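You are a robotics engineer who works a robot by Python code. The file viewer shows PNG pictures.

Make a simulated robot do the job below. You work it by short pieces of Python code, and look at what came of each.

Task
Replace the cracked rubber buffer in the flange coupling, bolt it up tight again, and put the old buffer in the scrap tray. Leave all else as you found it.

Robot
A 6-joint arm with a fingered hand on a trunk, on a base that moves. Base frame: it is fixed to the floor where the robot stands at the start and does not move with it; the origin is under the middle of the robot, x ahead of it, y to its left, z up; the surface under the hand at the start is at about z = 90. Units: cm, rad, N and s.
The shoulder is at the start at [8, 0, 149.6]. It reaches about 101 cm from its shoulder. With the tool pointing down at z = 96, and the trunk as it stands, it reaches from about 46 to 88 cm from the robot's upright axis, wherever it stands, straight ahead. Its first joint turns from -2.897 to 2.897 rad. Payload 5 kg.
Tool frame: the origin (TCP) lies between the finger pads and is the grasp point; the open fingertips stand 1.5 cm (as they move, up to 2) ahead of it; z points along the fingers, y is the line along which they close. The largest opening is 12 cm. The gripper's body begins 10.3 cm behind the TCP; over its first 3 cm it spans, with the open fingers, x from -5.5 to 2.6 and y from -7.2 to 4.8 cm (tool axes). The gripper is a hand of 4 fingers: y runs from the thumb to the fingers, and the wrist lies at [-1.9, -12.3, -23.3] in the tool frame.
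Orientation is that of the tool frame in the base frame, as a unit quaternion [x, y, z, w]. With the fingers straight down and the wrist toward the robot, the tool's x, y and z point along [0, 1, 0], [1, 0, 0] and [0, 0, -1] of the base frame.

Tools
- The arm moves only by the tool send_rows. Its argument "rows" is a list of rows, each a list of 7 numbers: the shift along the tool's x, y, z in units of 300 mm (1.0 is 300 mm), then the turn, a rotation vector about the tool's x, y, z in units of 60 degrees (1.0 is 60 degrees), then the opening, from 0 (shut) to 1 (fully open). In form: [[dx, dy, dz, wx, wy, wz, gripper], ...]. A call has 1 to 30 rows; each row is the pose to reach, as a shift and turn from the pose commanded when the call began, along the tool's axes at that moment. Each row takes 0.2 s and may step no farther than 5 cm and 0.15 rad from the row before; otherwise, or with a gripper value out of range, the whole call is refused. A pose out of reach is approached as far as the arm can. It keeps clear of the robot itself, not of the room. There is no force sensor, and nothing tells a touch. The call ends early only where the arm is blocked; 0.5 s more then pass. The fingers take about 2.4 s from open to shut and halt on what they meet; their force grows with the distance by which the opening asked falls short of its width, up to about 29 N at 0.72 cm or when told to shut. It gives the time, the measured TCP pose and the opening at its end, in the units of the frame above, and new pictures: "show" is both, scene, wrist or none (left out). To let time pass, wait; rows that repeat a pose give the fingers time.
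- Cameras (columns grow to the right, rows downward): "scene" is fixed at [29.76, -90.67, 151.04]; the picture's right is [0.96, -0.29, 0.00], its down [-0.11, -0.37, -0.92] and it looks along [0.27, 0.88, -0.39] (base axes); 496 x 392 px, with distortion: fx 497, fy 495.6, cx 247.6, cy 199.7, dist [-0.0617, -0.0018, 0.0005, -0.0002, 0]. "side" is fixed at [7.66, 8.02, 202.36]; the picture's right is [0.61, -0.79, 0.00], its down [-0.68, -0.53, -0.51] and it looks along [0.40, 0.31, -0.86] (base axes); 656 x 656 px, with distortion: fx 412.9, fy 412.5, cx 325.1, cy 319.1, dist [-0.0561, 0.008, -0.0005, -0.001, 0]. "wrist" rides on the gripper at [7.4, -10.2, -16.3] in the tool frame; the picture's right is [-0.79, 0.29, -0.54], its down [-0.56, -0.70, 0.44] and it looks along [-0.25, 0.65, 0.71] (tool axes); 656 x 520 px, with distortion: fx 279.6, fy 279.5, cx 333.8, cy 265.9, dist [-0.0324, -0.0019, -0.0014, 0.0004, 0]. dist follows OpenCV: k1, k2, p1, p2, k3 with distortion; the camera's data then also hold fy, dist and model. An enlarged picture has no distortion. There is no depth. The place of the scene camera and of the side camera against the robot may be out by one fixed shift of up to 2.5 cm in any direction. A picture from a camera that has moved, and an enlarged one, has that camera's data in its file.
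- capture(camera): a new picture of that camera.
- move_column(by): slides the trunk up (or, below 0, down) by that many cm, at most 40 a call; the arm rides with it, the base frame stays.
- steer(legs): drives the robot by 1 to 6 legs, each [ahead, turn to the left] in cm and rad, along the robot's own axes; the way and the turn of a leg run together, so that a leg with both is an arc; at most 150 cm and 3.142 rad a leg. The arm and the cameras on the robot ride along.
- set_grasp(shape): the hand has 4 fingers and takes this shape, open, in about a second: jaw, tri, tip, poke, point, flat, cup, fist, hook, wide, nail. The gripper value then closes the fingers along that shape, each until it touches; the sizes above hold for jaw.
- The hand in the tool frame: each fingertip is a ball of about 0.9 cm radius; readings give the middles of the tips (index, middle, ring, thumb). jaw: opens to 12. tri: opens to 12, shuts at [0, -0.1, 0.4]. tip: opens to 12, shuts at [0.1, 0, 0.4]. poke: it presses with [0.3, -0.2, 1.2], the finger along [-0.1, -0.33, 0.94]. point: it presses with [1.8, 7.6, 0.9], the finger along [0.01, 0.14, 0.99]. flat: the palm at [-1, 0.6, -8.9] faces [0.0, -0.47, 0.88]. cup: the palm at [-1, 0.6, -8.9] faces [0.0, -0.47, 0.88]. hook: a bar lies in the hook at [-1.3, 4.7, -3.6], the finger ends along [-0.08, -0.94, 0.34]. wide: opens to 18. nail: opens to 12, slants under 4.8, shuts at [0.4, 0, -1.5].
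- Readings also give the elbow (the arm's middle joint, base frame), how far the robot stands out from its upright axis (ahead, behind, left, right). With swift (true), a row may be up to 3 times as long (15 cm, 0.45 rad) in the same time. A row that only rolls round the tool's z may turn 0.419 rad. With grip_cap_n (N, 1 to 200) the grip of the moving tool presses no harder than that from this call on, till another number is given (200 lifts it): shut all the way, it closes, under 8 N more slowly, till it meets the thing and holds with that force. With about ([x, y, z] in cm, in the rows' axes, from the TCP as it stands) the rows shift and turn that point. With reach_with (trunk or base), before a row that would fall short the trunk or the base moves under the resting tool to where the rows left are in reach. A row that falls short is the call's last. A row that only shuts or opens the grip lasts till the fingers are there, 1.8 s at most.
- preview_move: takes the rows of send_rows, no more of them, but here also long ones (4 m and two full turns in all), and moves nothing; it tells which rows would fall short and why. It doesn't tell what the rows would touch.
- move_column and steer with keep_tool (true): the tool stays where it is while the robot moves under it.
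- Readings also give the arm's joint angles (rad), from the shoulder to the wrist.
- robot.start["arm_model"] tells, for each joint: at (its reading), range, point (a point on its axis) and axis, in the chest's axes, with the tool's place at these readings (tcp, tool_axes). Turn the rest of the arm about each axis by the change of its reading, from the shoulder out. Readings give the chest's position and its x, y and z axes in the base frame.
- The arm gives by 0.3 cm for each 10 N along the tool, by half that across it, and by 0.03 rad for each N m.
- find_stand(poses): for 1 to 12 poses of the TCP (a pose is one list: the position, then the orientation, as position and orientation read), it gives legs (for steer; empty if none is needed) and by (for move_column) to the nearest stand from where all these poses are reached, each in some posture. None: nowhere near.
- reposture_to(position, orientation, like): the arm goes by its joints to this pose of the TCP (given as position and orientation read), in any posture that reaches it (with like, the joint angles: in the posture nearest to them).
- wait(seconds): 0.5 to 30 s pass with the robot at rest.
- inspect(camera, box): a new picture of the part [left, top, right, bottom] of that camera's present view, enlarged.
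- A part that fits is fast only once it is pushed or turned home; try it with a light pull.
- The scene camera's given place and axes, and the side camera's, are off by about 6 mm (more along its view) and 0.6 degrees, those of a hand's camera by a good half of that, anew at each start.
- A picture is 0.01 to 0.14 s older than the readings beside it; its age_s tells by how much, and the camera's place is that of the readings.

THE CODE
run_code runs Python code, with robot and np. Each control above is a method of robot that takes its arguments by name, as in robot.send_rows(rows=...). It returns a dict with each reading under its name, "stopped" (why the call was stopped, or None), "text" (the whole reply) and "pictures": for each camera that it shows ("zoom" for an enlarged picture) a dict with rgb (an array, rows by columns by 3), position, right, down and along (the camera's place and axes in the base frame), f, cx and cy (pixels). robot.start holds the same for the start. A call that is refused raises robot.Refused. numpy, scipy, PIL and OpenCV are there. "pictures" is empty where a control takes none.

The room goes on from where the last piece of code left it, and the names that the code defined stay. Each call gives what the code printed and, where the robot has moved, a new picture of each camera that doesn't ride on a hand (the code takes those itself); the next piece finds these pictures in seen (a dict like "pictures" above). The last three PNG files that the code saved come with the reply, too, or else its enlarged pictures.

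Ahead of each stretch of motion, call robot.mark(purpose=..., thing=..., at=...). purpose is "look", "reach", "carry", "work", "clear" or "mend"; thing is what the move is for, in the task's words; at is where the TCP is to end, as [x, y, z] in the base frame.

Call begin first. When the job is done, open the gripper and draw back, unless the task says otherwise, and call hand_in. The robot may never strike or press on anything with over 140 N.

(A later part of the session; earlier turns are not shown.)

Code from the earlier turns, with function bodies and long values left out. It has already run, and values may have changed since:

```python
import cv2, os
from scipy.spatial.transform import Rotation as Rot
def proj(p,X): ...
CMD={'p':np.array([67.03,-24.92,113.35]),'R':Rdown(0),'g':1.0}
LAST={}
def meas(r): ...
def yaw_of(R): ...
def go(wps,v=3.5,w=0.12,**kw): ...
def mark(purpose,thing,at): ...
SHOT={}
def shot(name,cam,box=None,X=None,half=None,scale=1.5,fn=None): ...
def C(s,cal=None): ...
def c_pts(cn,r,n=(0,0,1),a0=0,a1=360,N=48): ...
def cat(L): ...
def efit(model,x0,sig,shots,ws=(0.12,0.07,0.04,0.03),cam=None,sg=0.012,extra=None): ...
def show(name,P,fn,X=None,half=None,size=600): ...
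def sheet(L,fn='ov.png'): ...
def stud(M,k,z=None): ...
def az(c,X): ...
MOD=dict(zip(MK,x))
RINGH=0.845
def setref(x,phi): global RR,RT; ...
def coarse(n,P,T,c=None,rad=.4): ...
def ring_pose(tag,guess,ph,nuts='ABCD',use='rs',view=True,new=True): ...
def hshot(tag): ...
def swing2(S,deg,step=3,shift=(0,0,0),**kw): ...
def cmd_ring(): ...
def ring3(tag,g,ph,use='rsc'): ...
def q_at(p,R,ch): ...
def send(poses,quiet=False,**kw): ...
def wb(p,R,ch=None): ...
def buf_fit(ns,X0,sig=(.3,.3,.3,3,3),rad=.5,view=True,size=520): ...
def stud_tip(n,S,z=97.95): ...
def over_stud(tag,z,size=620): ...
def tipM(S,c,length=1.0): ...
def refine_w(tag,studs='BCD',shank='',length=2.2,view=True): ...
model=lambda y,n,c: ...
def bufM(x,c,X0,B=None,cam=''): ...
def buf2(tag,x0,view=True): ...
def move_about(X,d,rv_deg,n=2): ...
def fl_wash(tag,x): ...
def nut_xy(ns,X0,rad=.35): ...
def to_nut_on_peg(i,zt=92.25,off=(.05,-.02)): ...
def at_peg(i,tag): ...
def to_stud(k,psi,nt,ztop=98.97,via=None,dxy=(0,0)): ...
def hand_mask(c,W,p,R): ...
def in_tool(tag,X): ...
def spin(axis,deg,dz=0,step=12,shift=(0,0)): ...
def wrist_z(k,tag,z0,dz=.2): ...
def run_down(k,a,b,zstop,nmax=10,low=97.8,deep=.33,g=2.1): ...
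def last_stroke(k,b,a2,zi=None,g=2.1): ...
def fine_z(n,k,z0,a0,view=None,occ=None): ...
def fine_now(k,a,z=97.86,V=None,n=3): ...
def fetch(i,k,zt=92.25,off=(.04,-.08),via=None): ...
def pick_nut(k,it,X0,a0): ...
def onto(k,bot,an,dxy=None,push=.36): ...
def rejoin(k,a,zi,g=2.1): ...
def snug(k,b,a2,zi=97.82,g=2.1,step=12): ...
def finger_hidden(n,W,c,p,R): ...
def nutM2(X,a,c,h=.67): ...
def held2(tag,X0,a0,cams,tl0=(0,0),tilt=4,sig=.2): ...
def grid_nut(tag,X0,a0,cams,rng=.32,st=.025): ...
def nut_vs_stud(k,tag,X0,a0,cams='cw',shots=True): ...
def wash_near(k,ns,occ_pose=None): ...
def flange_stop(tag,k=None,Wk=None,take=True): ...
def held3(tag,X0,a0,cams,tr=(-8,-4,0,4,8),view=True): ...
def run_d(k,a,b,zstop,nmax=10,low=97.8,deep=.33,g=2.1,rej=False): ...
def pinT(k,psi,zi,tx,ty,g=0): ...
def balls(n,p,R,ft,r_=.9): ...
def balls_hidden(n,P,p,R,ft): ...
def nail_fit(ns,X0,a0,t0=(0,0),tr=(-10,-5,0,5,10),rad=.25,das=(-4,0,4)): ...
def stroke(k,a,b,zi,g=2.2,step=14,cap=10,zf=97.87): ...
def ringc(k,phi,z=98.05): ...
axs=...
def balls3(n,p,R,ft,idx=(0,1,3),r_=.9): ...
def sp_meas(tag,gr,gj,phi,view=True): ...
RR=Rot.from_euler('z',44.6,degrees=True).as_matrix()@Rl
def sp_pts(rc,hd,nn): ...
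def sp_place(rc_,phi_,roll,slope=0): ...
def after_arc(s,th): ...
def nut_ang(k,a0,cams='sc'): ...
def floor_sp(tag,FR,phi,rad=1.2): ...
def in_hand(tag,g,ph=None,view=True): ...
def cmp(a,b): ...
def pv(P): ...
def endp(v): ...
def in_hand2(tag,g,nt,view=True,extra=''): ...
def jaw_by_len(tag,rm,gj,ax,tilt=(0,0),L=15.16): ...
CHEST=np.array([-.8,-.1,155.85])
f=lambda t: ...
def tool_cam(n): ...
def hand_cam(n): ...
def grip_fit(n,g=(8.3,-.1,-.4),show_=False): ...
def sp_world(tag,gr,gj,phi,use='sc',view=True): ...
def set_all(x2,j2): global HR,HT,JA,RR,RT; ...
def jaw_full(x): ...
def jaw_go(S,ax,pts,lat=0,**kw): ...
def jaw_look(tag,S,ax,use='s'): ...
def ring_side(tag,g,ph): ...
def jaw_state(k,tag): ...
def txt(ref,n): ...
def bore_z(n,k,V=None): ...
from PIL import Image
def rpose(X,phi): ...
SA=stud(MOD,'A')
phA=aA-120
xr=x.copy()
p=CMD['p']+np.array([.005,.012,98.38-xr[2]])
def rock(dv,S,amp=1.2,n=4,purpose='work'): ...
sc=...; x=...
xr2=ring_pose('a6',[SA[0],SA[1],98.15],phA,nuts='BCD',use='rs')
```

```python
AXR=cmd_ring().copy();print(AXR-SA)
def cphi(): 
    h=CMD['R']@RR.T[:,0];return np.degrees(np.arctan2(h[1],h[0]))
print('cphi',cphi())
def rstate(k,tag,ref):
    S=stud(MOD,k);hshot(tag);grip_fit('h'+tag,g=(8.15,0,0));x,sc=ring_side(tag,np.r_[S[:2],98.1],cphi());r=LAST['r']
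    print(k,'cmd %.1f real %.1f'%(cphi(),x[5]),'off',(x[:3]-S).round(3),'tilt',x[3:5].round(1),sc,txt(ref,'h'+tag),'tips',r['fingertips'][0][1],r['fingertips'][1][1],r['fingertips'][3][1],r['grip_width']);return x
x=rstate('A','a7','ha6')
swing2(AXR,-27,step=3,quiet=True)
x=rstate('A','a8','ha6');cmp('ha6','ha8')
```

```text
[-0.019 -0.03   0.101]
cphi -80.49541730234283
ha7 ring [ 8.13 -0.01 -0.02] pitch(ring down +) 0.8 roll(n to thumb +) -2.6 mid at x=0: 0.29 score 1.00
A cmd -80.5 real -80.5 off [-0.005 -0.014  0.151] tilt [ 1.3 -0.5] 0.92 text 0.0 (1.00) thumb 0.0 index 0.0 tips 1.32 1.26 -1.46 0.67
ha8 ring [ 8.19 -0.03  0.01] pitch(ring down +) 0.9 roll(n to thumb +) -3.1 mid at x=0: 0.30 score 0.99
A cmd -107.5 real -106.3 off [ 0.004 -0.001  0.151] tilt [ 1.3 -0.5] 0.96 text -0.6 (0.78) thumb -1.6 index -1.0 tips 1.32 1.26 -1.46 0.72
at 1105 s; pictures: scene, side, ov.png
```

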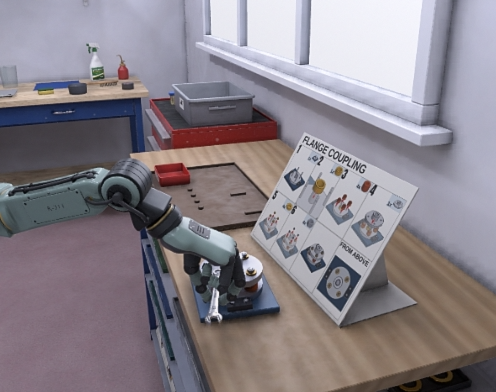

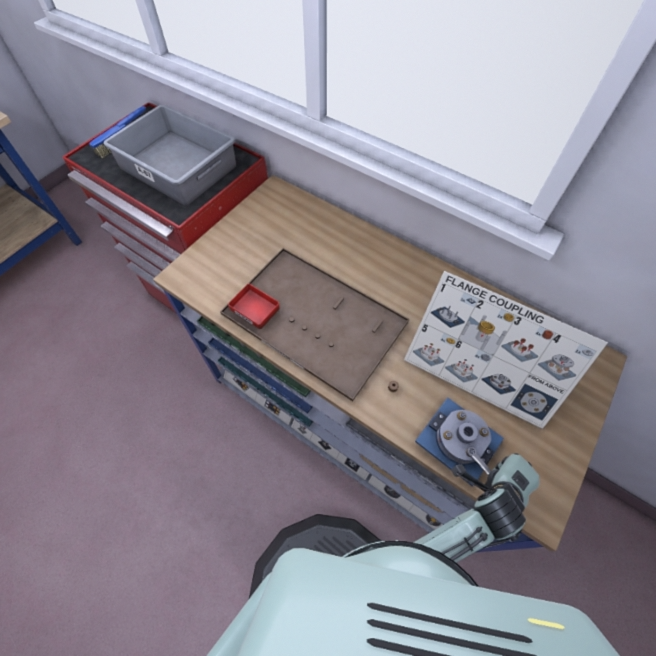

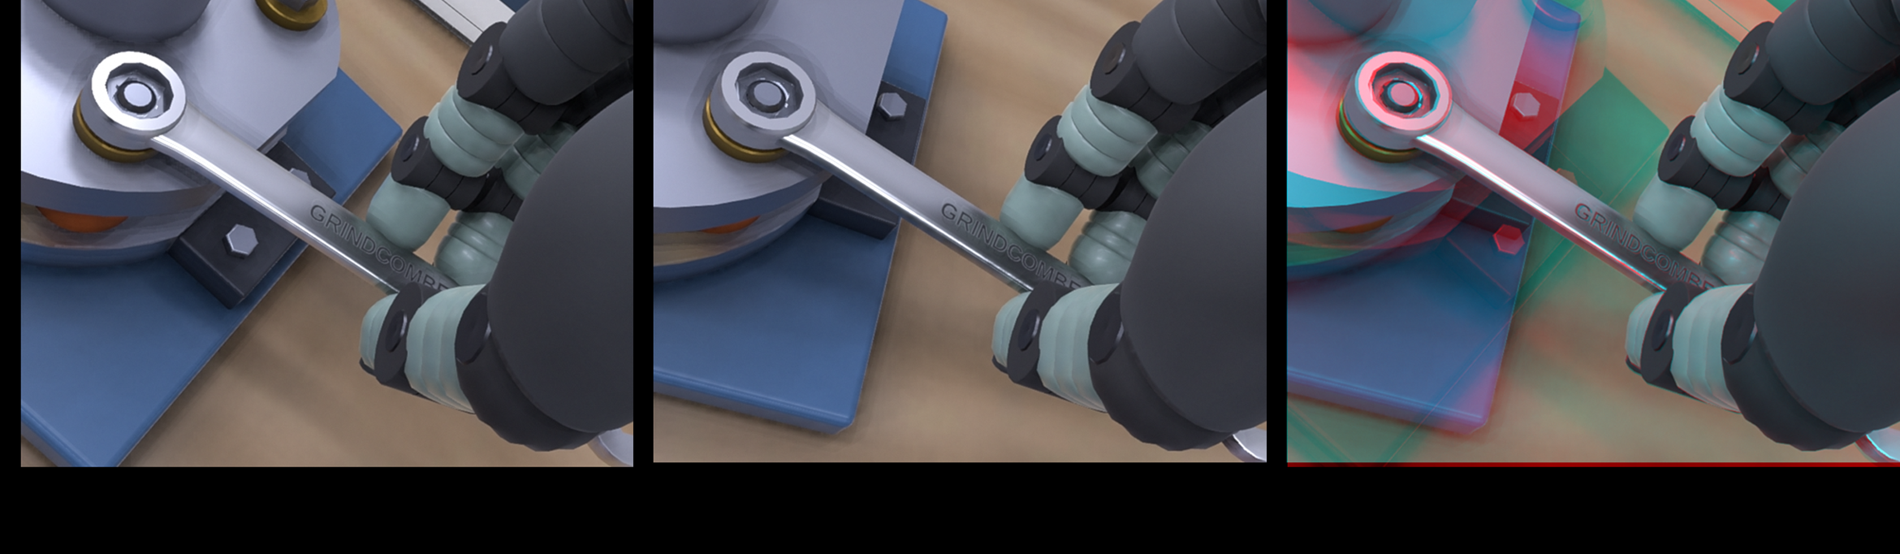

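```python
swing2(AXR,-12,step=2.5,quiet=True)
x=rstate('A','a9','ha6');cmp('ha6','ha9')
L=[]
for ph in(-125,-130,-135,-140):
    Rz=Rot.from_euler('z',ph-cphi(),degrees=True).as_matrix();a_=np.r_[AXR[:2],0];pp=(a_+Rz@(CMD['p']-a_),Rz@CMD['R'],0);print(ph,pv([pp]),wb(pp[0],pp[1]),q_at(pp[0],pp[1],CHEST)[0].round(2))
print(LAST['r']['joint angles'])
```

```text
ha9 ring [ 8.18 -0.16  0.02] pitch(ring down +) 1.0 roll(n to thumb +) -3.3 mid at x=0: 0.29 score 1.00
A cmd -119.5 real -117.8 off [0.001 0.    0.151] tilt [ 1.2 -0.4] 0.98 text 1.9 (0.73) thumb -1.7 index -0.6 tips 1.32 1.34 -1.46 0.72
-125 every row is in reach -1.161 [ 0.31 -0.27  0.    2.11 -0.19 -1.16  0.32]
-130 every row is in reach -1.191 [ 0.25 -0.29  0.    2.11 -0.28 -1.19  0.46]
-135 every row is in reach -1.234 [ 0.2  -0.29  0.    2.12 -0.37 -1.23  0.6 ]
-140 every row is in reach -1.29 [ 0.14 -0.29  0.    2.12 -0.45 -1.29  0.74]
[0.344, -0.26, 0.0, 2.091, -0.091, -1.134, 0.162]
at 1106 s; pictures: scene, side, ov.png
```

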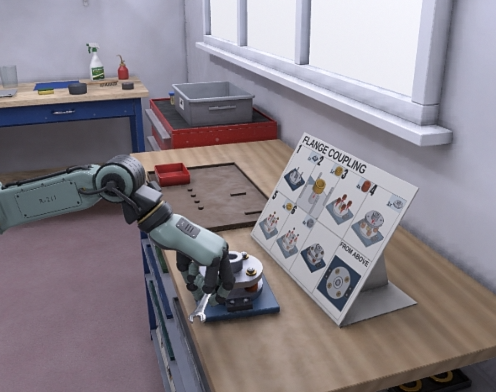

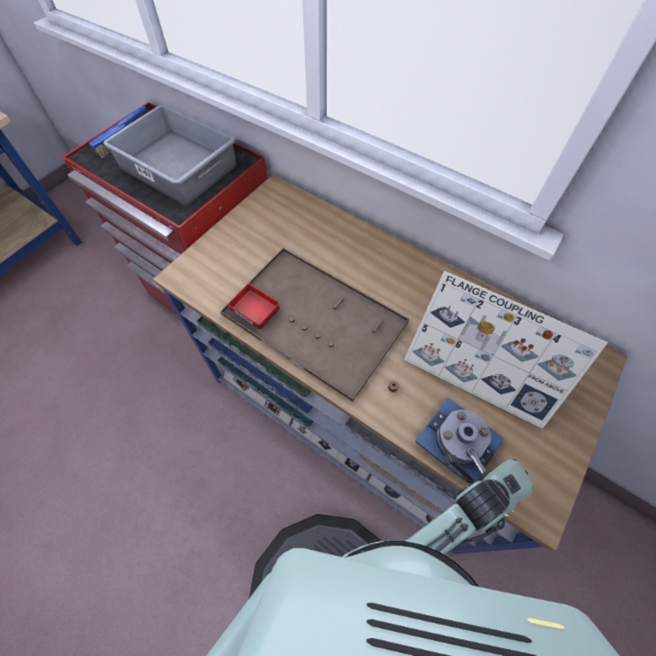

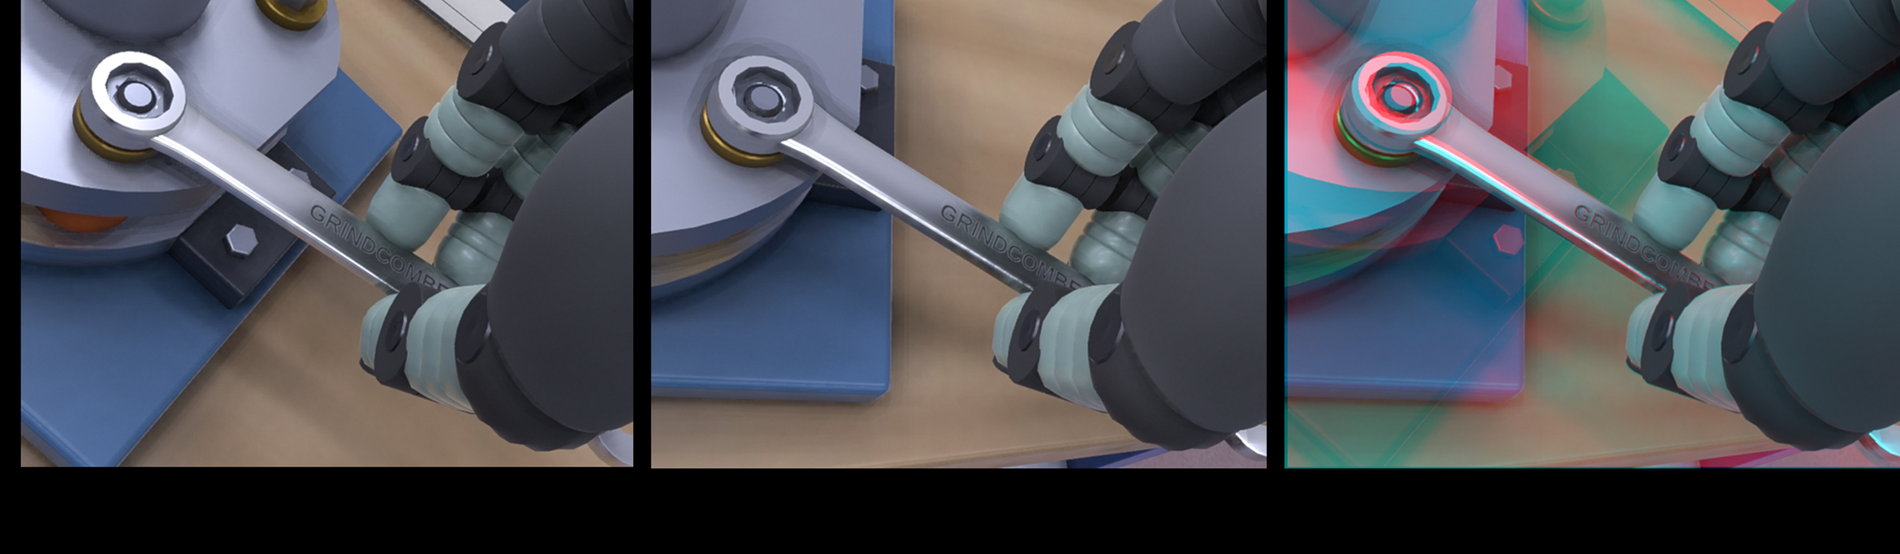

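```python
swing2(AXR,-10,step=2.5,quiet=True)
x=rstate('A','a10','ha6');cmp('ha6','ha10')
print(LAST['r']['position'],CMD['p'],yaw_of(meas(LAST['r'])[1]),yaw_of(CMD['R']))
```

```text
ha10 ring [ 8.2  -0.24  0.04] pitch(ring down +) 1.2 roll(n to thumb +) -3.2 mid at x=0: 0.29 score 1.00
A cmd -129.5 real -127.3 off [0.001 0.001 0.151] tilt [ 1.4 -0.3] 0.98 text 4.4 (0.65) thumb -1.3 index -0.1 tips 1.32 1.34 -1.46 0.72
[44.39, -13.45, 98.01] [ 44.361 -13.419  98.03 ] -38.95232449080655 -38.98938350607183
at 1107 s; pictures: scene, side, ov.png
```

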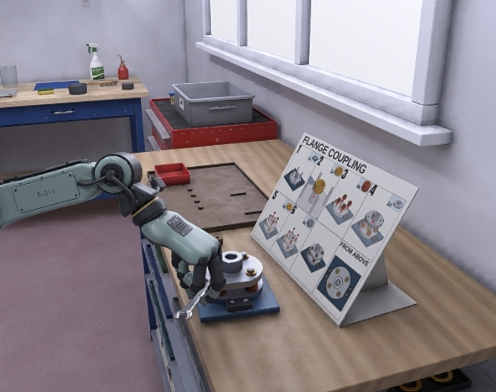

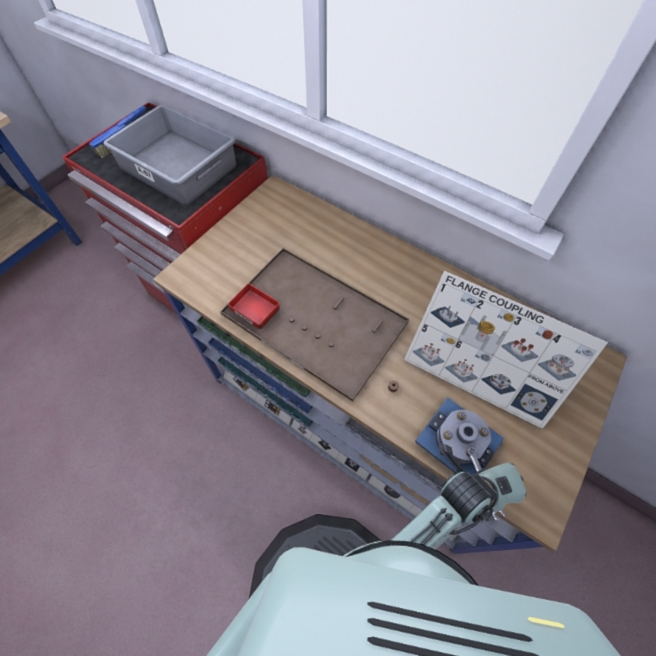

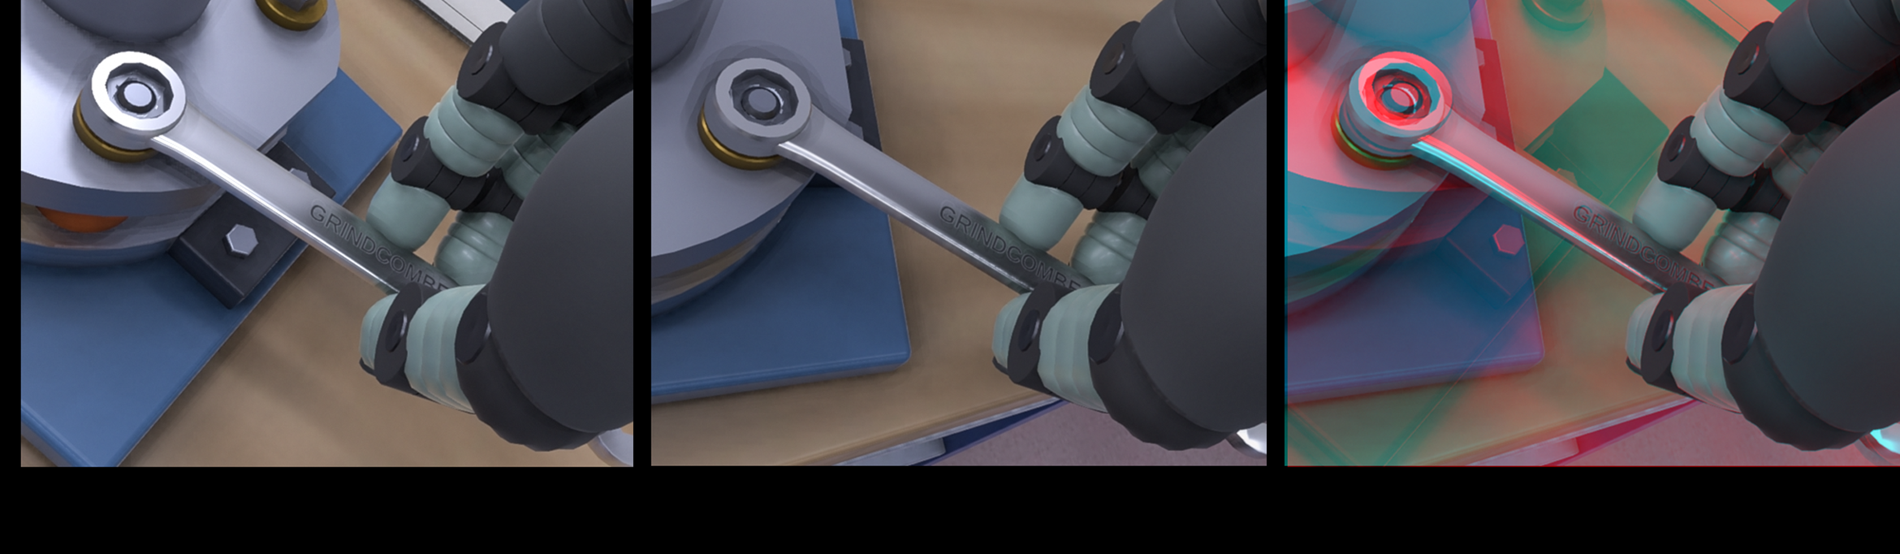

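```python
ks=list(SHOT.keys());print(len(ks))
out=[]
for k in ks:
    s=SHOT[k];t=s.get('r',{}).get('time',None)
    if t is not None and t<25: out.append((k,s['cam'],round(t,1),round(float(s['f']))))
print(out)
print(LAST['r'].keys())
```

```text
621
[]
dict_keys(['stopped', 'text', 'time_s', 'position', 'orientation', 'grip_width', 'shape', 'fingertips', 'joint angles', 'elbow', "joints allow a turn about the tool's z of", 'trunk travel left (down, up)', 'robot x, y, heading', 'stands out', 'chest position', 'chest axes', 'pictures'])
at 1107 s; pictures: none, as the robot has not moved
```

```python
out=[]
for k in ks:
    s=SHOT[k];t=s.get('r',{}).get('time_s',None)
    if t is None or t<40: out.append((k,s['cam'],None if t is None else round(t,1),round(float(s['f']))))
print(out)
import glob
print(sorted(glob.glob('/workdir/runs/start0/*zoom*'))[:5], len(glob.glob('/workdir/runs/start0/*')))
```

```text
[('sd0', 'side', 0.0, 3253), ('sc0', 'scene', 0.0, 2943), ('w0', 'wrist', 0.0, 532), ('sd_sp', 'side', 0.0, 3599), ('sc_sp', 'scene', 0.0, 3077), ('sd_tr', 'side', 0.0, 2160), ('w1', 'wrist', 3.4, 1098), ('w1f', 'wrist', 3.4, 280), ('w1h', 'wrist', 3.4, 717), ('w1t', 'wrist', 3.4, 772), ('sd1', 'side', 3.4, 4075), ('sc_b', 'scene', 3.4, 884), ('sd_b', 'side', 3.4, 1150), ('sd_wr', 'side', 3.4, 1680), ('w2', 'wrist', 7.1, 633), ('w2f', 'wrist', 7.1, 280), ('w2r', 'wrist', 7.1, 2489), ('w3', 'wrist', 8.7, 1388), ('sc3', 'scene', 8.7, 5029), ('w4', 'wrist', 10.4, 1388), ('sc4', 'scene', 10.4, 3488), ('w5', 'wrist', 12.4, 728), ('sc5', 'scene', 12.4, 3493), ('w6', 'wrist', 18.0, 749), ('sc6', 'scene', 18.0, 3493), ('w7', 'wrist', 21.9, 750), ('sc7', 'scene', 21.9, 4464), ('sd7', 'side', 21.9, 3856), ('w8', 'wrist', 30.7, 716), ('sc8', 'scene', 30.7, 4473), ('sd8', 'side',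 30.7, 5913), ('w9', 'wrist', 33.1, 668), ('sc9', 'scene', 33.1, 6003), ('w10', 'wrist', 34.4, 659), ('sc10', 'scene', 34.4, 7479), ('w10z', 'wrist', 34.4, 2041), ('sc11', 'scene', 37.6, 7128), ('sc12', 'scene', 38.9, 7128), ('w12', 'wrist', 38.9, 780), ('sc13', 'scene', 39.6, 7128), ('w14', 'wrist', 39.6, 784)]
[] 92
at 1107 s; pictures: none, as the robot has not moved
```

```python
def rect(n,X,half=1.3,size=520):
    s=SHOT[n];c=C(s);k=s['scale'];o=c['position'];a=(X-o);D=np.linalg.norm(a);a/=D
    r=np.cross(a,[0,0,1]);r/=np.linalg.norm(r);d=np.cross(a,r)
    g=(np.arange(size)-size/2+.5)/size*2*half;U,V=np.meshgrid(g,g);P=X+U[...,None]*r+V[...,None]*d
    q=((proj(c,P.reshape(-1,3))+.5)/k-.5).reshape(size,size,2).astype(np.float32)
    return cv2.remap(s['rgb'],q[...,0],q[...,1],cv2.INTER_CUBIC)
SD=stud(MOD,'D');XD=np.r_[SD[:2],97.6]
shot('nowcD','scene',X=XD,half=5,fn='t');shot('nowsD','side',X=XD,half=5,fn='t');os.remove('t.png')
row1=[rect(n,XD,size=470) for n in('sc0','sc3','sc4','nowcD')]
row2=[rect(n,XD,size=470) for n in('sd0','sd1','sd7','nowsD')]
Image.fromarray(np.concatenate([np.concatenate(row1,1),np.concatenate(row2,1)],0)).save('ov.png')
```

```text
at 1107 s; pictures: ov.png
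```

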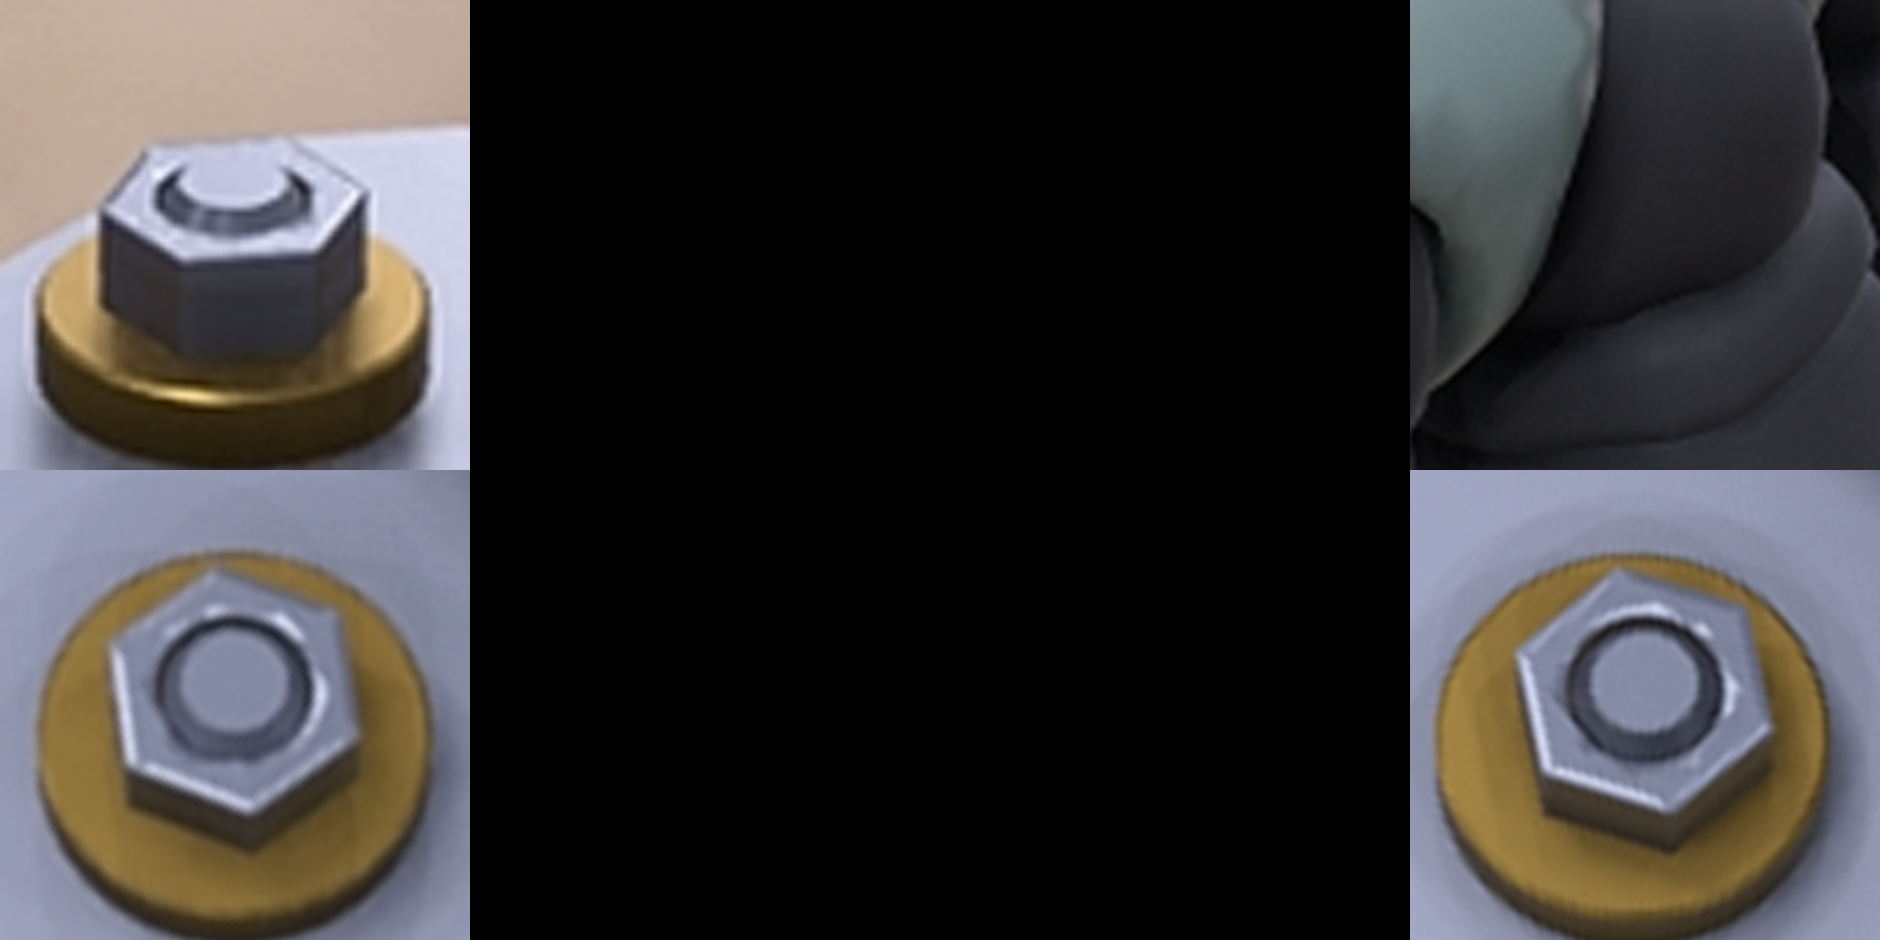

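```python
rows=[]
for k in 'DBAC':
    S=stud(MOD,k);X=np.r_[S[:2],97.6];a=rect('sc0',X,size=460);b=rect('ca'+k,X,size=460)
    g=lambda im:cv2.cvtColor(im,cv2.COLOR_RGB2GRAY)
    rows.append(np.concatenate([a,b,np.stack([g(a),g(b),g(b)],-1)],0))
    print(k,bore_z('sc0',k),bore_z('ca'+k,k))
Image.fromarray(np.concatenate(rows,1)).save('ov.png')
```

```text
D ([97.8414, 97.8415], 0.432) ([97.844, 97.8441], 0.435)
B ([97.8365, 97.8365], 0.432) ([97.8211, 97.8214], 0.434)
A ([97.8308, 97.8309], 0.433) ([97.8411, 97.8413], 0.435)
C ([97.8362, 97.8363], 0.434) ([97.8225, 97.8227], 0.434)
at 1107 s; pictures: ov.png
```

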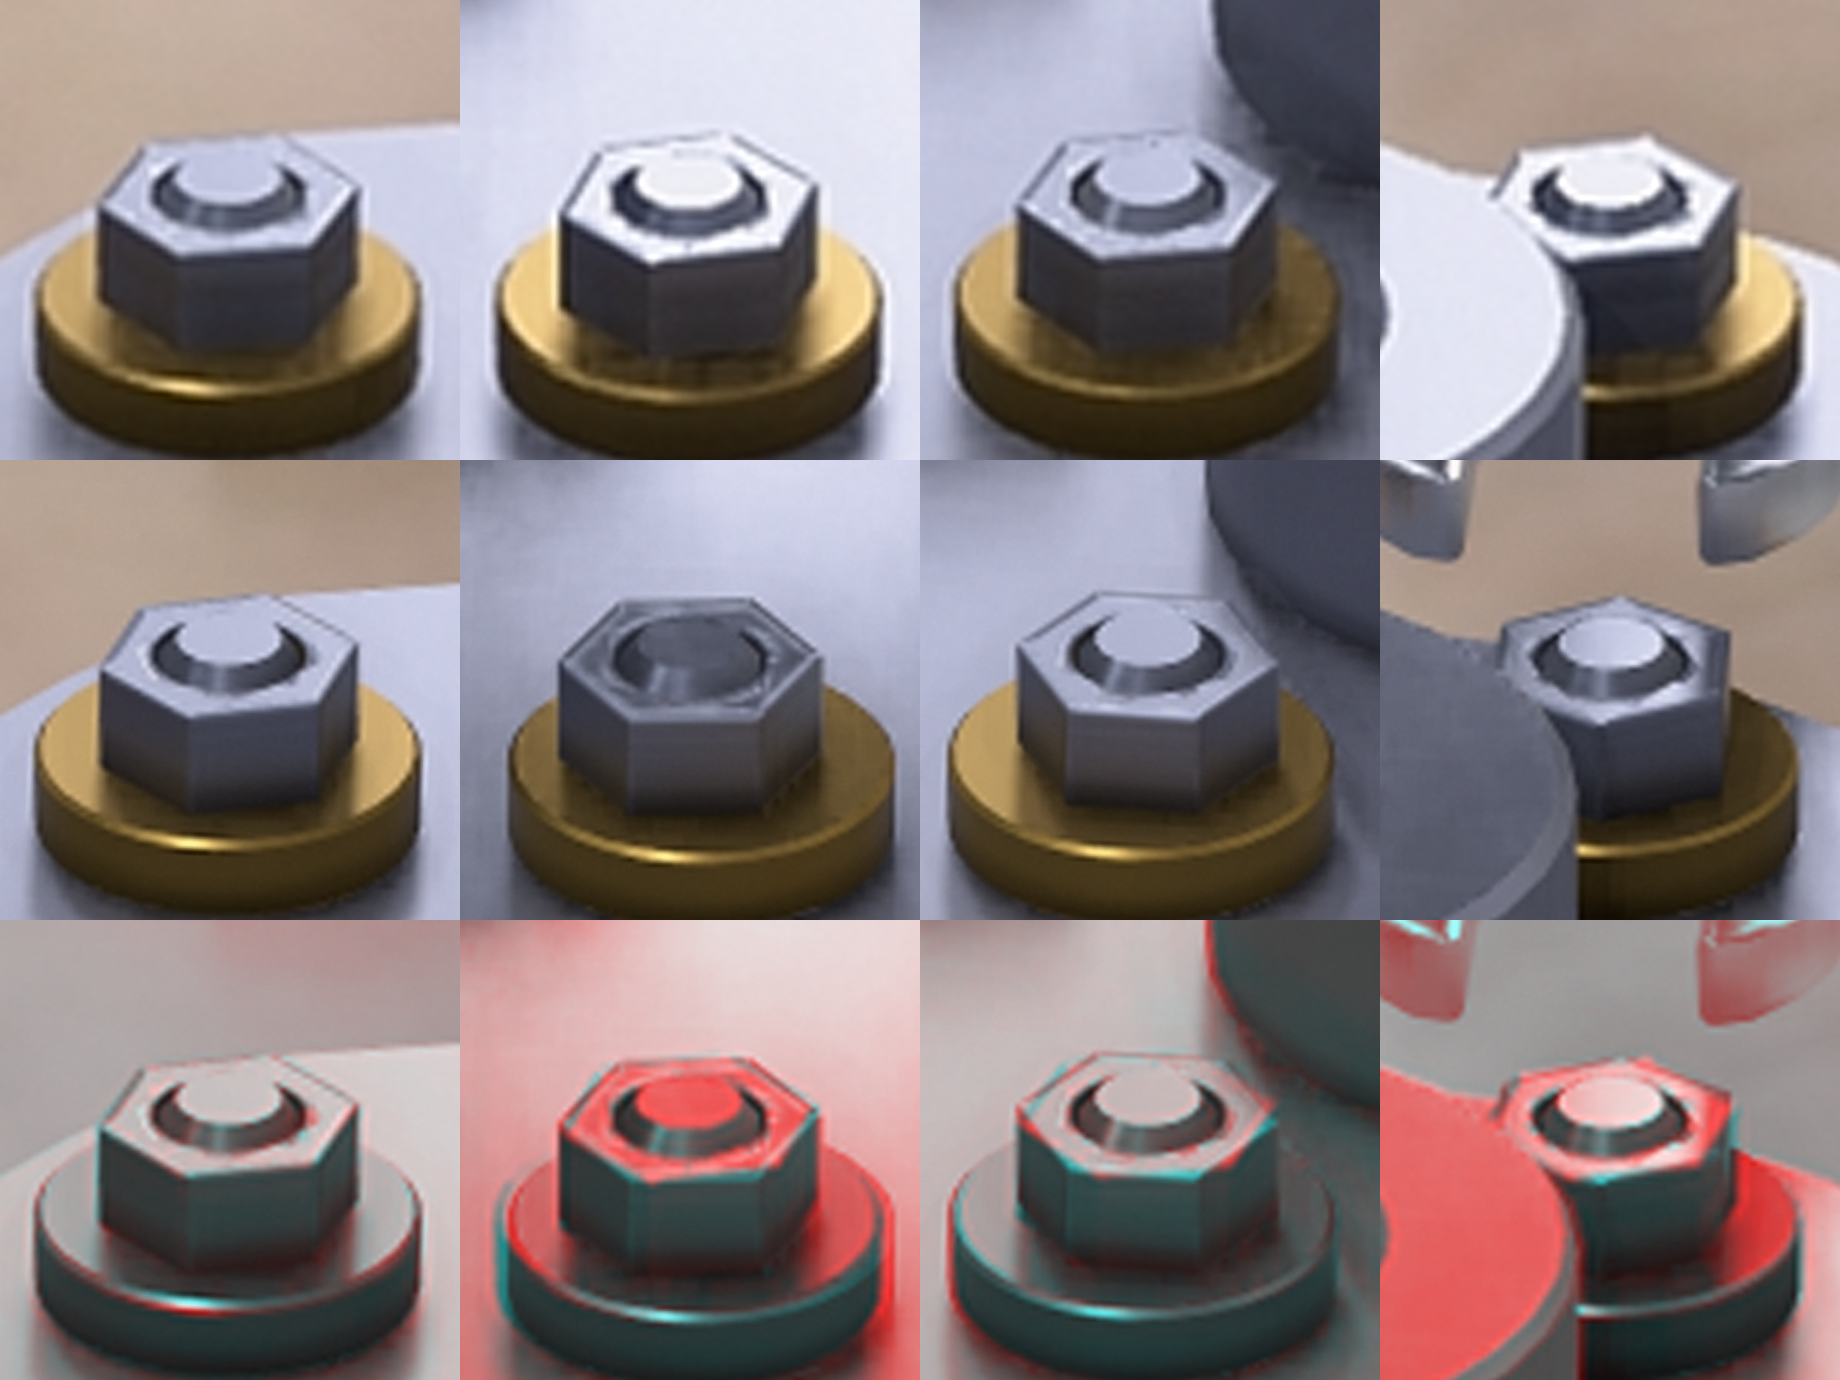

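```python
import matplotlib
matplotlib.use('Agg');import matplotlib.pyplot as plt
fig,axs=plt.subplots(2,1,figsize=(14,9))
for ax_,k in zip(axs,'DA'):
    S=stud(MOD,k);X=np.r_[S[:2],97.6]
    for n in('sc0','ca'+k):
        a=rect(n,X,size=1040).astype(float).mean(-1)[:,500:560].mean(1);y=-(np.arange(1040)-519.5)/400/0.86
        ax_.plot(y,a,label=n)
        g=np.gradient(a);from scipy.signal import find_peaks
        pk,_=find_peaks(np.abs(g),height=.9,distance=15);print(k,n,[(round(y[i],3),round(g[i],1)) for i in pk])
    ax_.legend();ax_.set_xlim(-1.5,1)
fig.savefig('ov.png')
```

```text
Traceback (most recent call last):
  File "code344", line 1, in <module>
    import matplotlib
ModuleNotFoundError: No module named 'matplotlib'
at 1107 s; pictures: none, as the robot has not moved
```

```python
from scipy.signal import find_peaks
for k in 'DA':
    S=stud(MOD,k);X=np.r_[S[:2],97.6]
    for n in('sc0','ca'+k):
        a=rect(n,X,size=1040).astype(float).mean(-1)[:,500:560].mean(1);y=-(np.arange(1040)-519.5)/400/0.86
        g=np.gradient(cv2.GaussianBlur(a[:,None],(1,0),0,sigmaY=3)[:,0]);pk,_=find_peaks(np.abs(g),height=.35,distance=15);print(k,n,[(float(round(y[i],3)),float(round(g[i],1))) for i in pk if y[i]>-1.3])
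```

```text
D sc0 [(0.664, -0.4), (0.592, 1.8), (0.251, 1.1), (0.17, -6.8), (0.115, 1.3), (-0.022, 4.8), (-0.138, -6.1), (-0.214, 0.5), (-0.775, -0.4), (-0.839, 0.4), (-0.94, -0.6), (-1.019, 3.6), (-1.083, -4.2), (-1.158, 0.6)]
D caD [(0.635, -0.7), (0.586, 2.4), (0.496, 0.6), (0.225, 0.7), (0.173, -5.8), (-0.033, 4.0), (-0.141, -5.4), (-0.219, -0.4), (-0.554, -0.4), (-0.626, -0.6), (-0.74, -0.4), (-0.85, 0.7), (-0.943, -0.6), (-0.987, 4.9), (-1.054, -5.5), (-1.097, 1.1)]
A sc0 [(0.708, 0.4), (0.664, -1.6), (0.618, 1.4), (0.539, 0.7), (0.243, 0.9), (0.164, -6.6), (0.112, 1.2), (0.045, -0.6), (-0.036, 4.7), (-0.158, -6.2), (-0.237, 0.8), (-1.036, 2.5), (-1.1, -2.4), (-1.164, 0.4)]
A caA [(0.638, -3.5), (0.222, 0.4), (0.158, -5.9), (0.109, 0.4), (0.028, -0.6), (-0.028, 5.3), (-0.129, 0.9), (-0.179, -7.0), (-0.554, -0.4), (-0.644, -0.8), (-0.734, -0.5), (-0.795, 0.4), (-0.882, 0.9), (-0.975, 0.5), (-1.048, 3.4), (-1.112, -4.1)]
at 1107 s; pictures: none, as the robot has not moved
```

```python
shot('ra10','wrist',X=np.r_[SA[:2],97.6],half=2.4,fn='t');os.remove('t.png')
def stud_bore(n,k,V=None):
    S=stud(MOD,k);c=C(n);b=az(c,S)
    P,T=cat([c_pts(np.r_[S[:2],97.95],.30,N=30),c_pts(np.r_[S[:2],97.83],.43,N=30)]);d,sc=coarse(n,P,T,c,rad=.3)
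    def model(x,n_,c_):
        o=np.r_[S[:2],0]+d+x[0]*c['right']+x[1]*c['down']
        return cat([c_pts(o+[0,0,97.95],x[4],N=60),c_pts(o+[0,0,x[2]],x[3],a0=b-125,a1=b+125,N=60)])
    x,sd=efit(model,np.array([0,0,97.83,.43,.30]),[.03,.03,.05,.01,.01],[n],ws=(.04,.03,.02),sg=.005)
    if V is not None: V.append(show(n,model(x,n,c)[0][::2],None,X=S+d-[0,0,.1],half=.8,size=620))
    return x.round(4),sd.round(4)
V=[]
for n in('ra5','ra6','ra10'): print(n,*stud_bore(n,'A',V))
sheet(V)
```

```text
ra5 [-0.     0.006 97.842  0.438  0.299] [0.001 0.001 0.007 0.002 0.001]
ra6 [ 0.002  0.006 97.846  0.436  0.298] [0.001 0.001 0.003 0.001 0.001]
ra10 [ 0.005 -0.005 97.83   0.443  0.303] [0.001 0.001 0.003 0.001 0.001]
at 1107 s; pictures: ov.png
```

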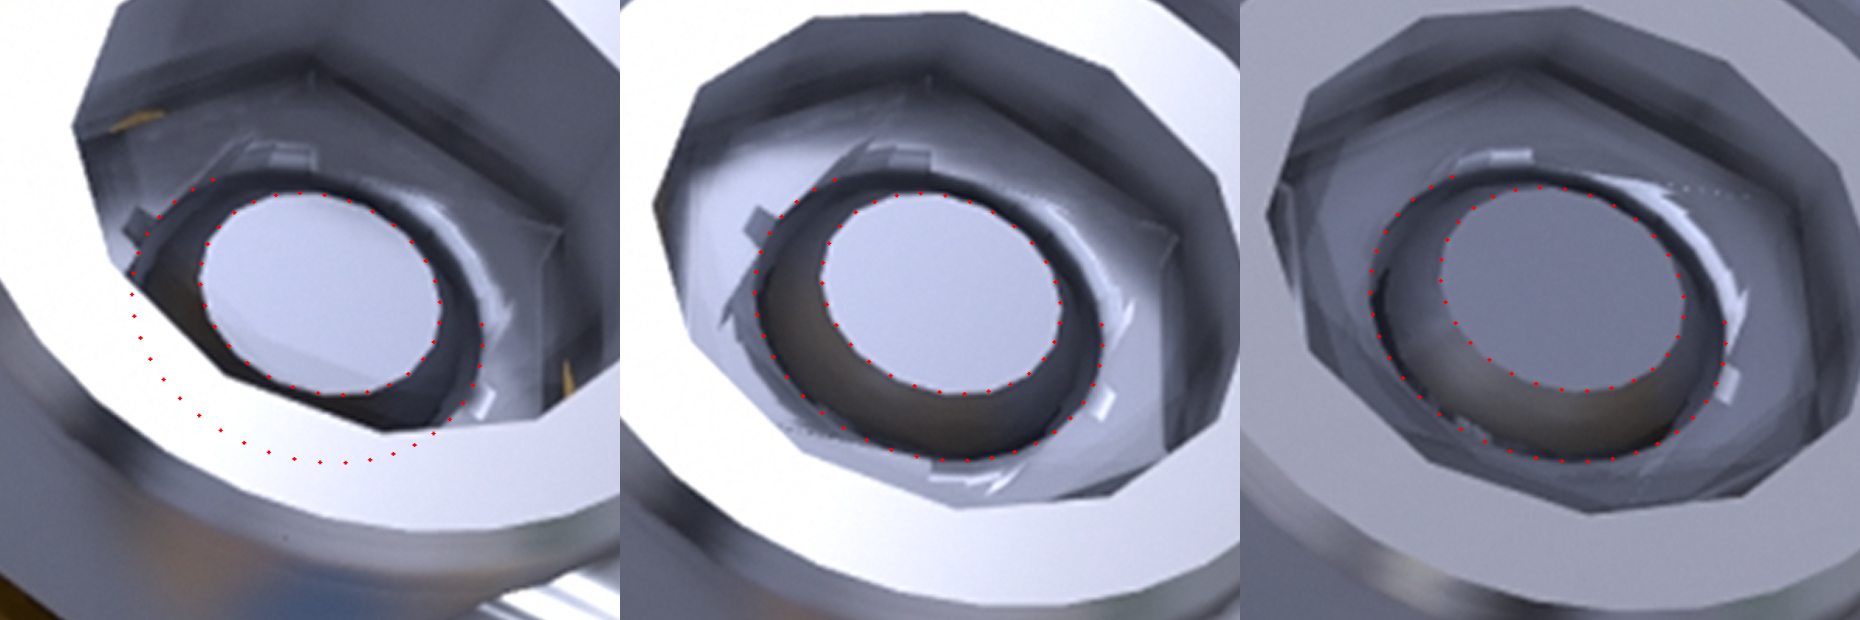

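```python
out=[]
for k in ks:
    s=SHOT[k];t=s.get('r',{}).get('time_s',None)
    if t is not None and t<260 and s['cam']=='wrist' and s['f']>1300: out.append((k,round(t,1),round(float(s['f'])),np.round(s['r']['position'],0).tolist()))
for o in out: print(o)
```

```text
('w2r', 7.1, 2489, [63.0, 36.0, 93.0])
('w3', 8.7, 1388, [64.0, 36.0, 90.0])
('w4', 10.4, 1388, [64.0, 36.0, 90.0])
('w10z', 34.4, 2041, [69.0, 37.0, 95.0])
('w17r', 47.3, 2307, [44.0, -14.0, 100.0])
('r18', 48.5, 2402, [45.0, -14.0, 99.0])
('r19', 49.7, 2402, [45.0, -14.0, 98.0])
('r20', 51.8, 2573, [45.0, -15.0, 98.0])
('r21', 52.9, 2540, [46.0, -15.0, 98.0])
('r22', 54.5, 2577, [49.0, -16.0, 98.0])
('r23', 56.3, 2537, [52.0, -15.0, 98.0])
('r24', 58.1, 2573, [55.0, -14.0, 98.0])
('r25', 63.0, 2434, [51.0, -15.0, 99.0])
('r27', 63.0, 2219, [51.0, -15.0, 99.0])
('r30', 69.6, 2623, [54.0, -14.0, 98.0])
('r31', 71.0, 2437, [54.0, -14.0, 99.0])
('r32', 74.4, 2440, [51.0, -14.0, 99.0])
('r33a', 75.5, 2443, [51.0, -14.0, 99.0])
('r33b', 77.0, 2443, [51.0, -14.0, 98.0])
('r33c', 78.4, 2440, [51.0, -14.0, 99.0])
('r34d', 79.7, 2443, [51.0, -14.0, 98.0])
('r36', 86.6, 2584, [61.0, -14.0, 98.0])
('r38', 89.0, 2376, [60.0, -15.0, 99.0])
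('r39', 91.3, 2443, [60.0, -8.0, 99.0])
('r40', 91.9, 2443, [60.0, -8.0, 99.0])
('r41d', 93.3, 2408, [60.0, -8.0, 98.0])
('r42', 97.1, 2580, [64.0, -5.0, 98.0])
('r43', 98.8, 2411, [63.0, -6.0, 98.0])
('r46', 105.2, 2402, [63.0, -6.0, 98.0])
('r48', 107.8, 2402, [63.0, -6.0, 98.0])
('r49', 109.3, 2437, [63.0, -6.0, 99.0])
('r50', 111.2, 2405, [60.0, -8.0, 99.0])
('r51', 111.8, 2437, [60.0, -8.0, 99.0])
('r52', 113.1, 2437, [60.0, -8.0, 98.0])
('w67', 150.1, 2117, [51.0, -1.0, 98.0])
('w68', 151.3, 2254, [50.0, -1.0, 98.0])
('w69', 155.8, 2251, [50.0, -0.0, 99.0])
('w70', 158.2, 2224, [50.0, -0.0, 99.0])
('w71', 160.0, 2197, [50.0, -0.0, 98.0])
('wd20', 161.2, 2186, [50.0, -0.0, 98.0])
('wd21', 163.1, 2220, [50.0, -0.0, 98.0])
('wd22', 164.9, 2252, [49.0, 0.0, 98.0])
('wd23', 166.6, 2118, [51.0, -1.0, 98.0])
('wd24', 168.5, 2294, [49.0, -0.0, 98.0])
('wd25', 169.7, 2197, [50.0, -0.0, 98.0])
('wd26', 174.2, 2220, [50.0, -0.0, 98.0])
('we2', 243.4, 2170, [50.0, -0.0, 99.0])
('wp2', 248.3, 1873, [55.0, 41.0, 92.0])
('wp3', 250.0, 1873, [55.0, 41.0, 92.0])
('wc1', 254.4, 2252, [57.0, -1.0, 98.0])
at 1107 s; pictures: none, as the robot has not moved
```

```python
V=[]
for n in('r19','r20','r21','r22','r23','r24'):
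    try: print(n,'yaw %.1f'%yaw_of(SHOT[n]['cmd']['R']),*stud_bore(n,'A',V))
    except Exception as e: print(n,e)
Image.fromarray(np.concatenate([np.concatenate(V[:3],1),np.concatenate(V[3:6],1)],0)).save('ov.png')
```

```text
r19 yaw -35.0 [ 0.003  0.01  97.846  0.437  0.299] [0.001 0.001 0.004 0.001 0.001]
r20 yaw -29.0 [-0.005  0.006 97.845  0.436  0.298] [0.001 0.001 0.003 0.001 0.001]
r21 yaw -23.0 [-0.001  0.009 97.847  0.435  0.297] [0.001 0.001 0.003 0.001 0.001]
r22 yaw -8.0 [ 0.002 -0.001 97.851  0.439  0.3  ] [0.001 0.001 0.003 0.001 0.001]
r23 yaw 12.0 [-0.004  0.014 97.858  0.436  0.298] [0.001 0.001 0.003 0.001 0.001]
r24 yaw 36.0 [-0.009  0.008 97.868  0.436  0.299] [0.001 0.001 0.003 0.001 0.001]
at 1107 s; pictures: ov.png
```

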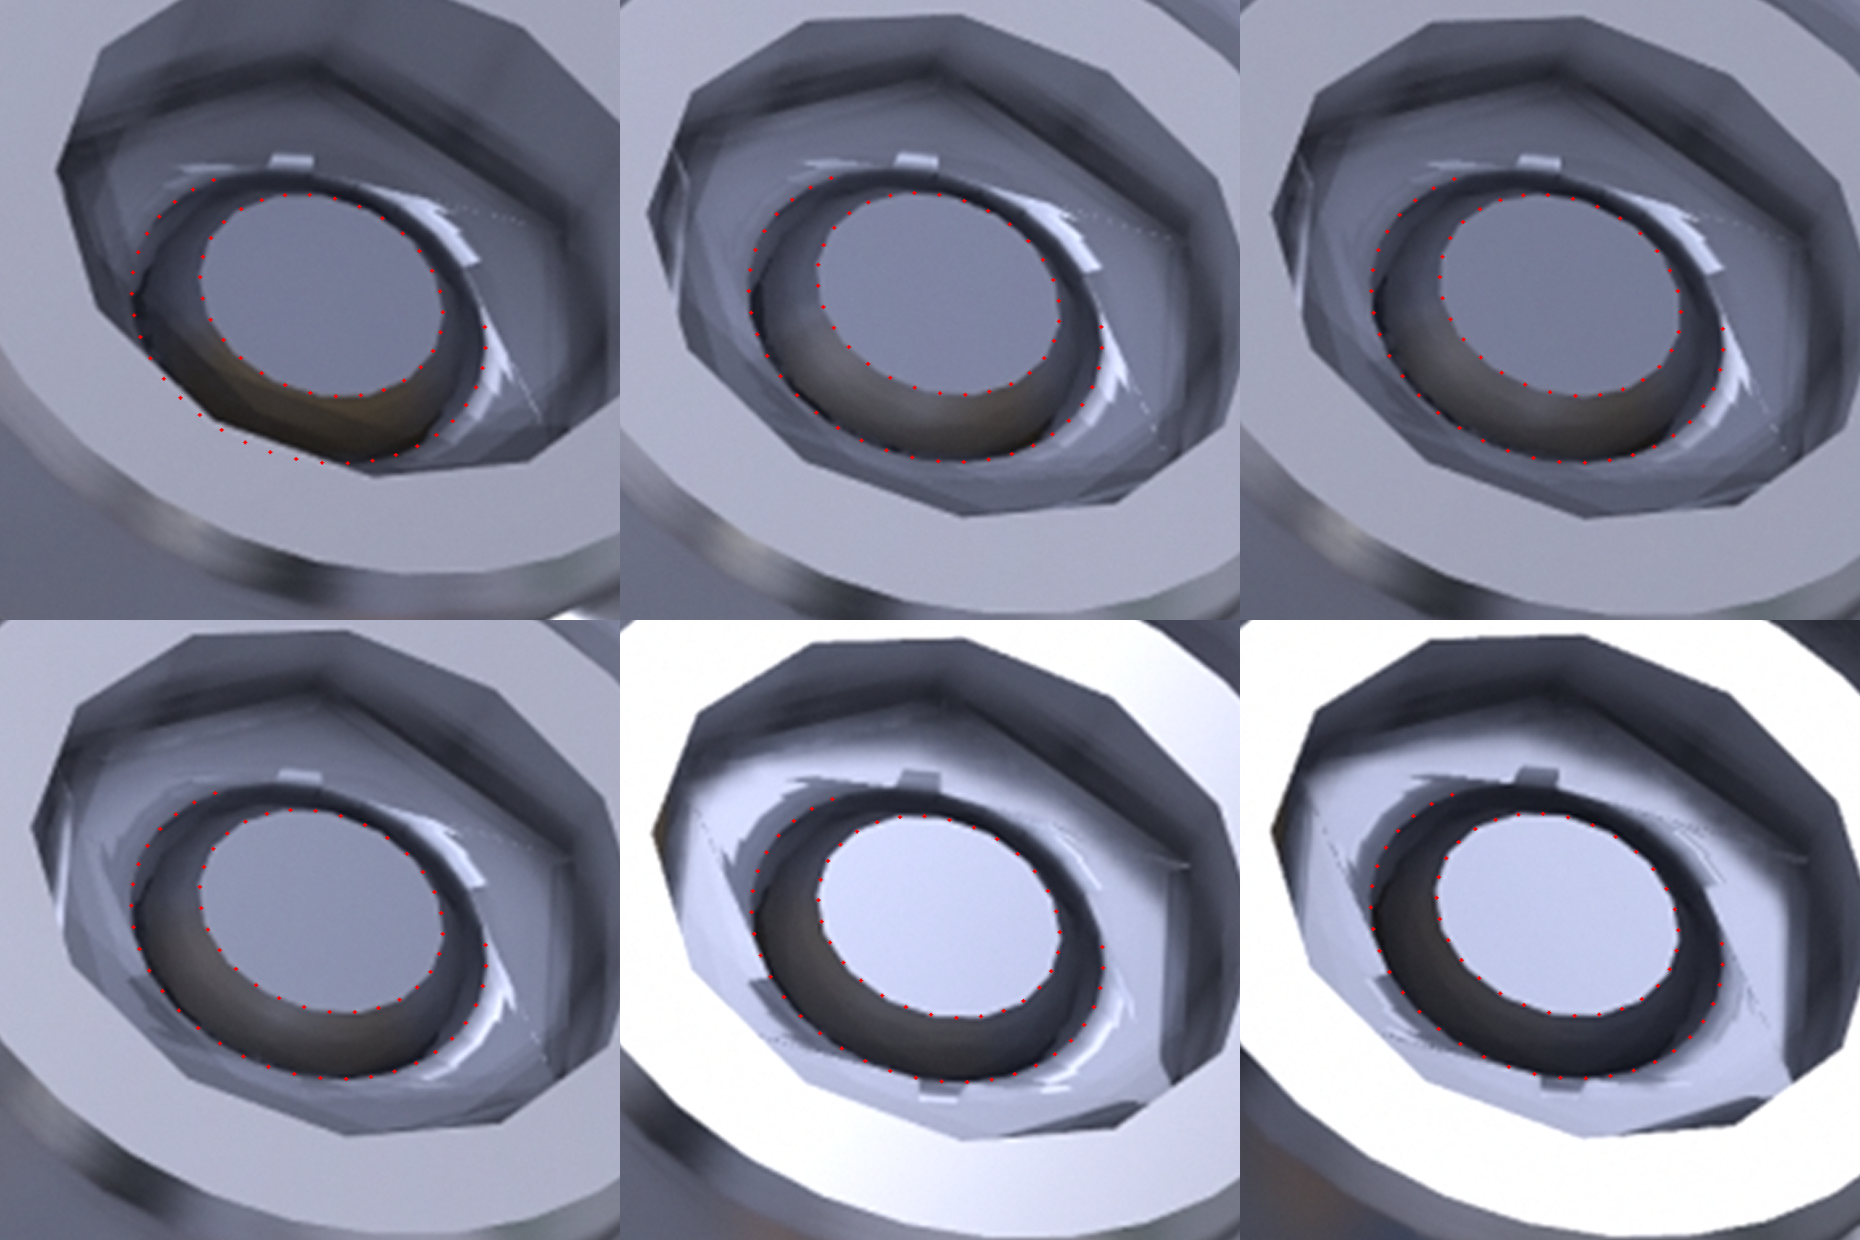

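```python
swing2(AXR,6.5,step=2.2,quiet=True)
x=rstate('A','a11','ha6');cmp('ha6','ha11')
shot('ra11','wrist',X=np.r_[SA[:2],97.6],half=2.4,fn='t');os.remove('t.png');print(stud_bore('ra11','A')[0])
```

```text
ha11 ring [ 8.21 -0.06  0.03] pitch(ring down +) 1.4 roll(n to thumb +) -2.9 mid at x=0: 0.26 score 1.00
A cmd -123.0 real -122.3 off [-0.01  -0.018  0.151] tilt [ 1.3 -0.3] 0.98 text 2.1 (0.73) thumb 3.0 index 0.3 tips 1.32 1.25 -1.57 0.8
[ 0.004 -0.006 97.833  0.436  0.298]
at 1108 s; pictures: scene, side, ov.png
```

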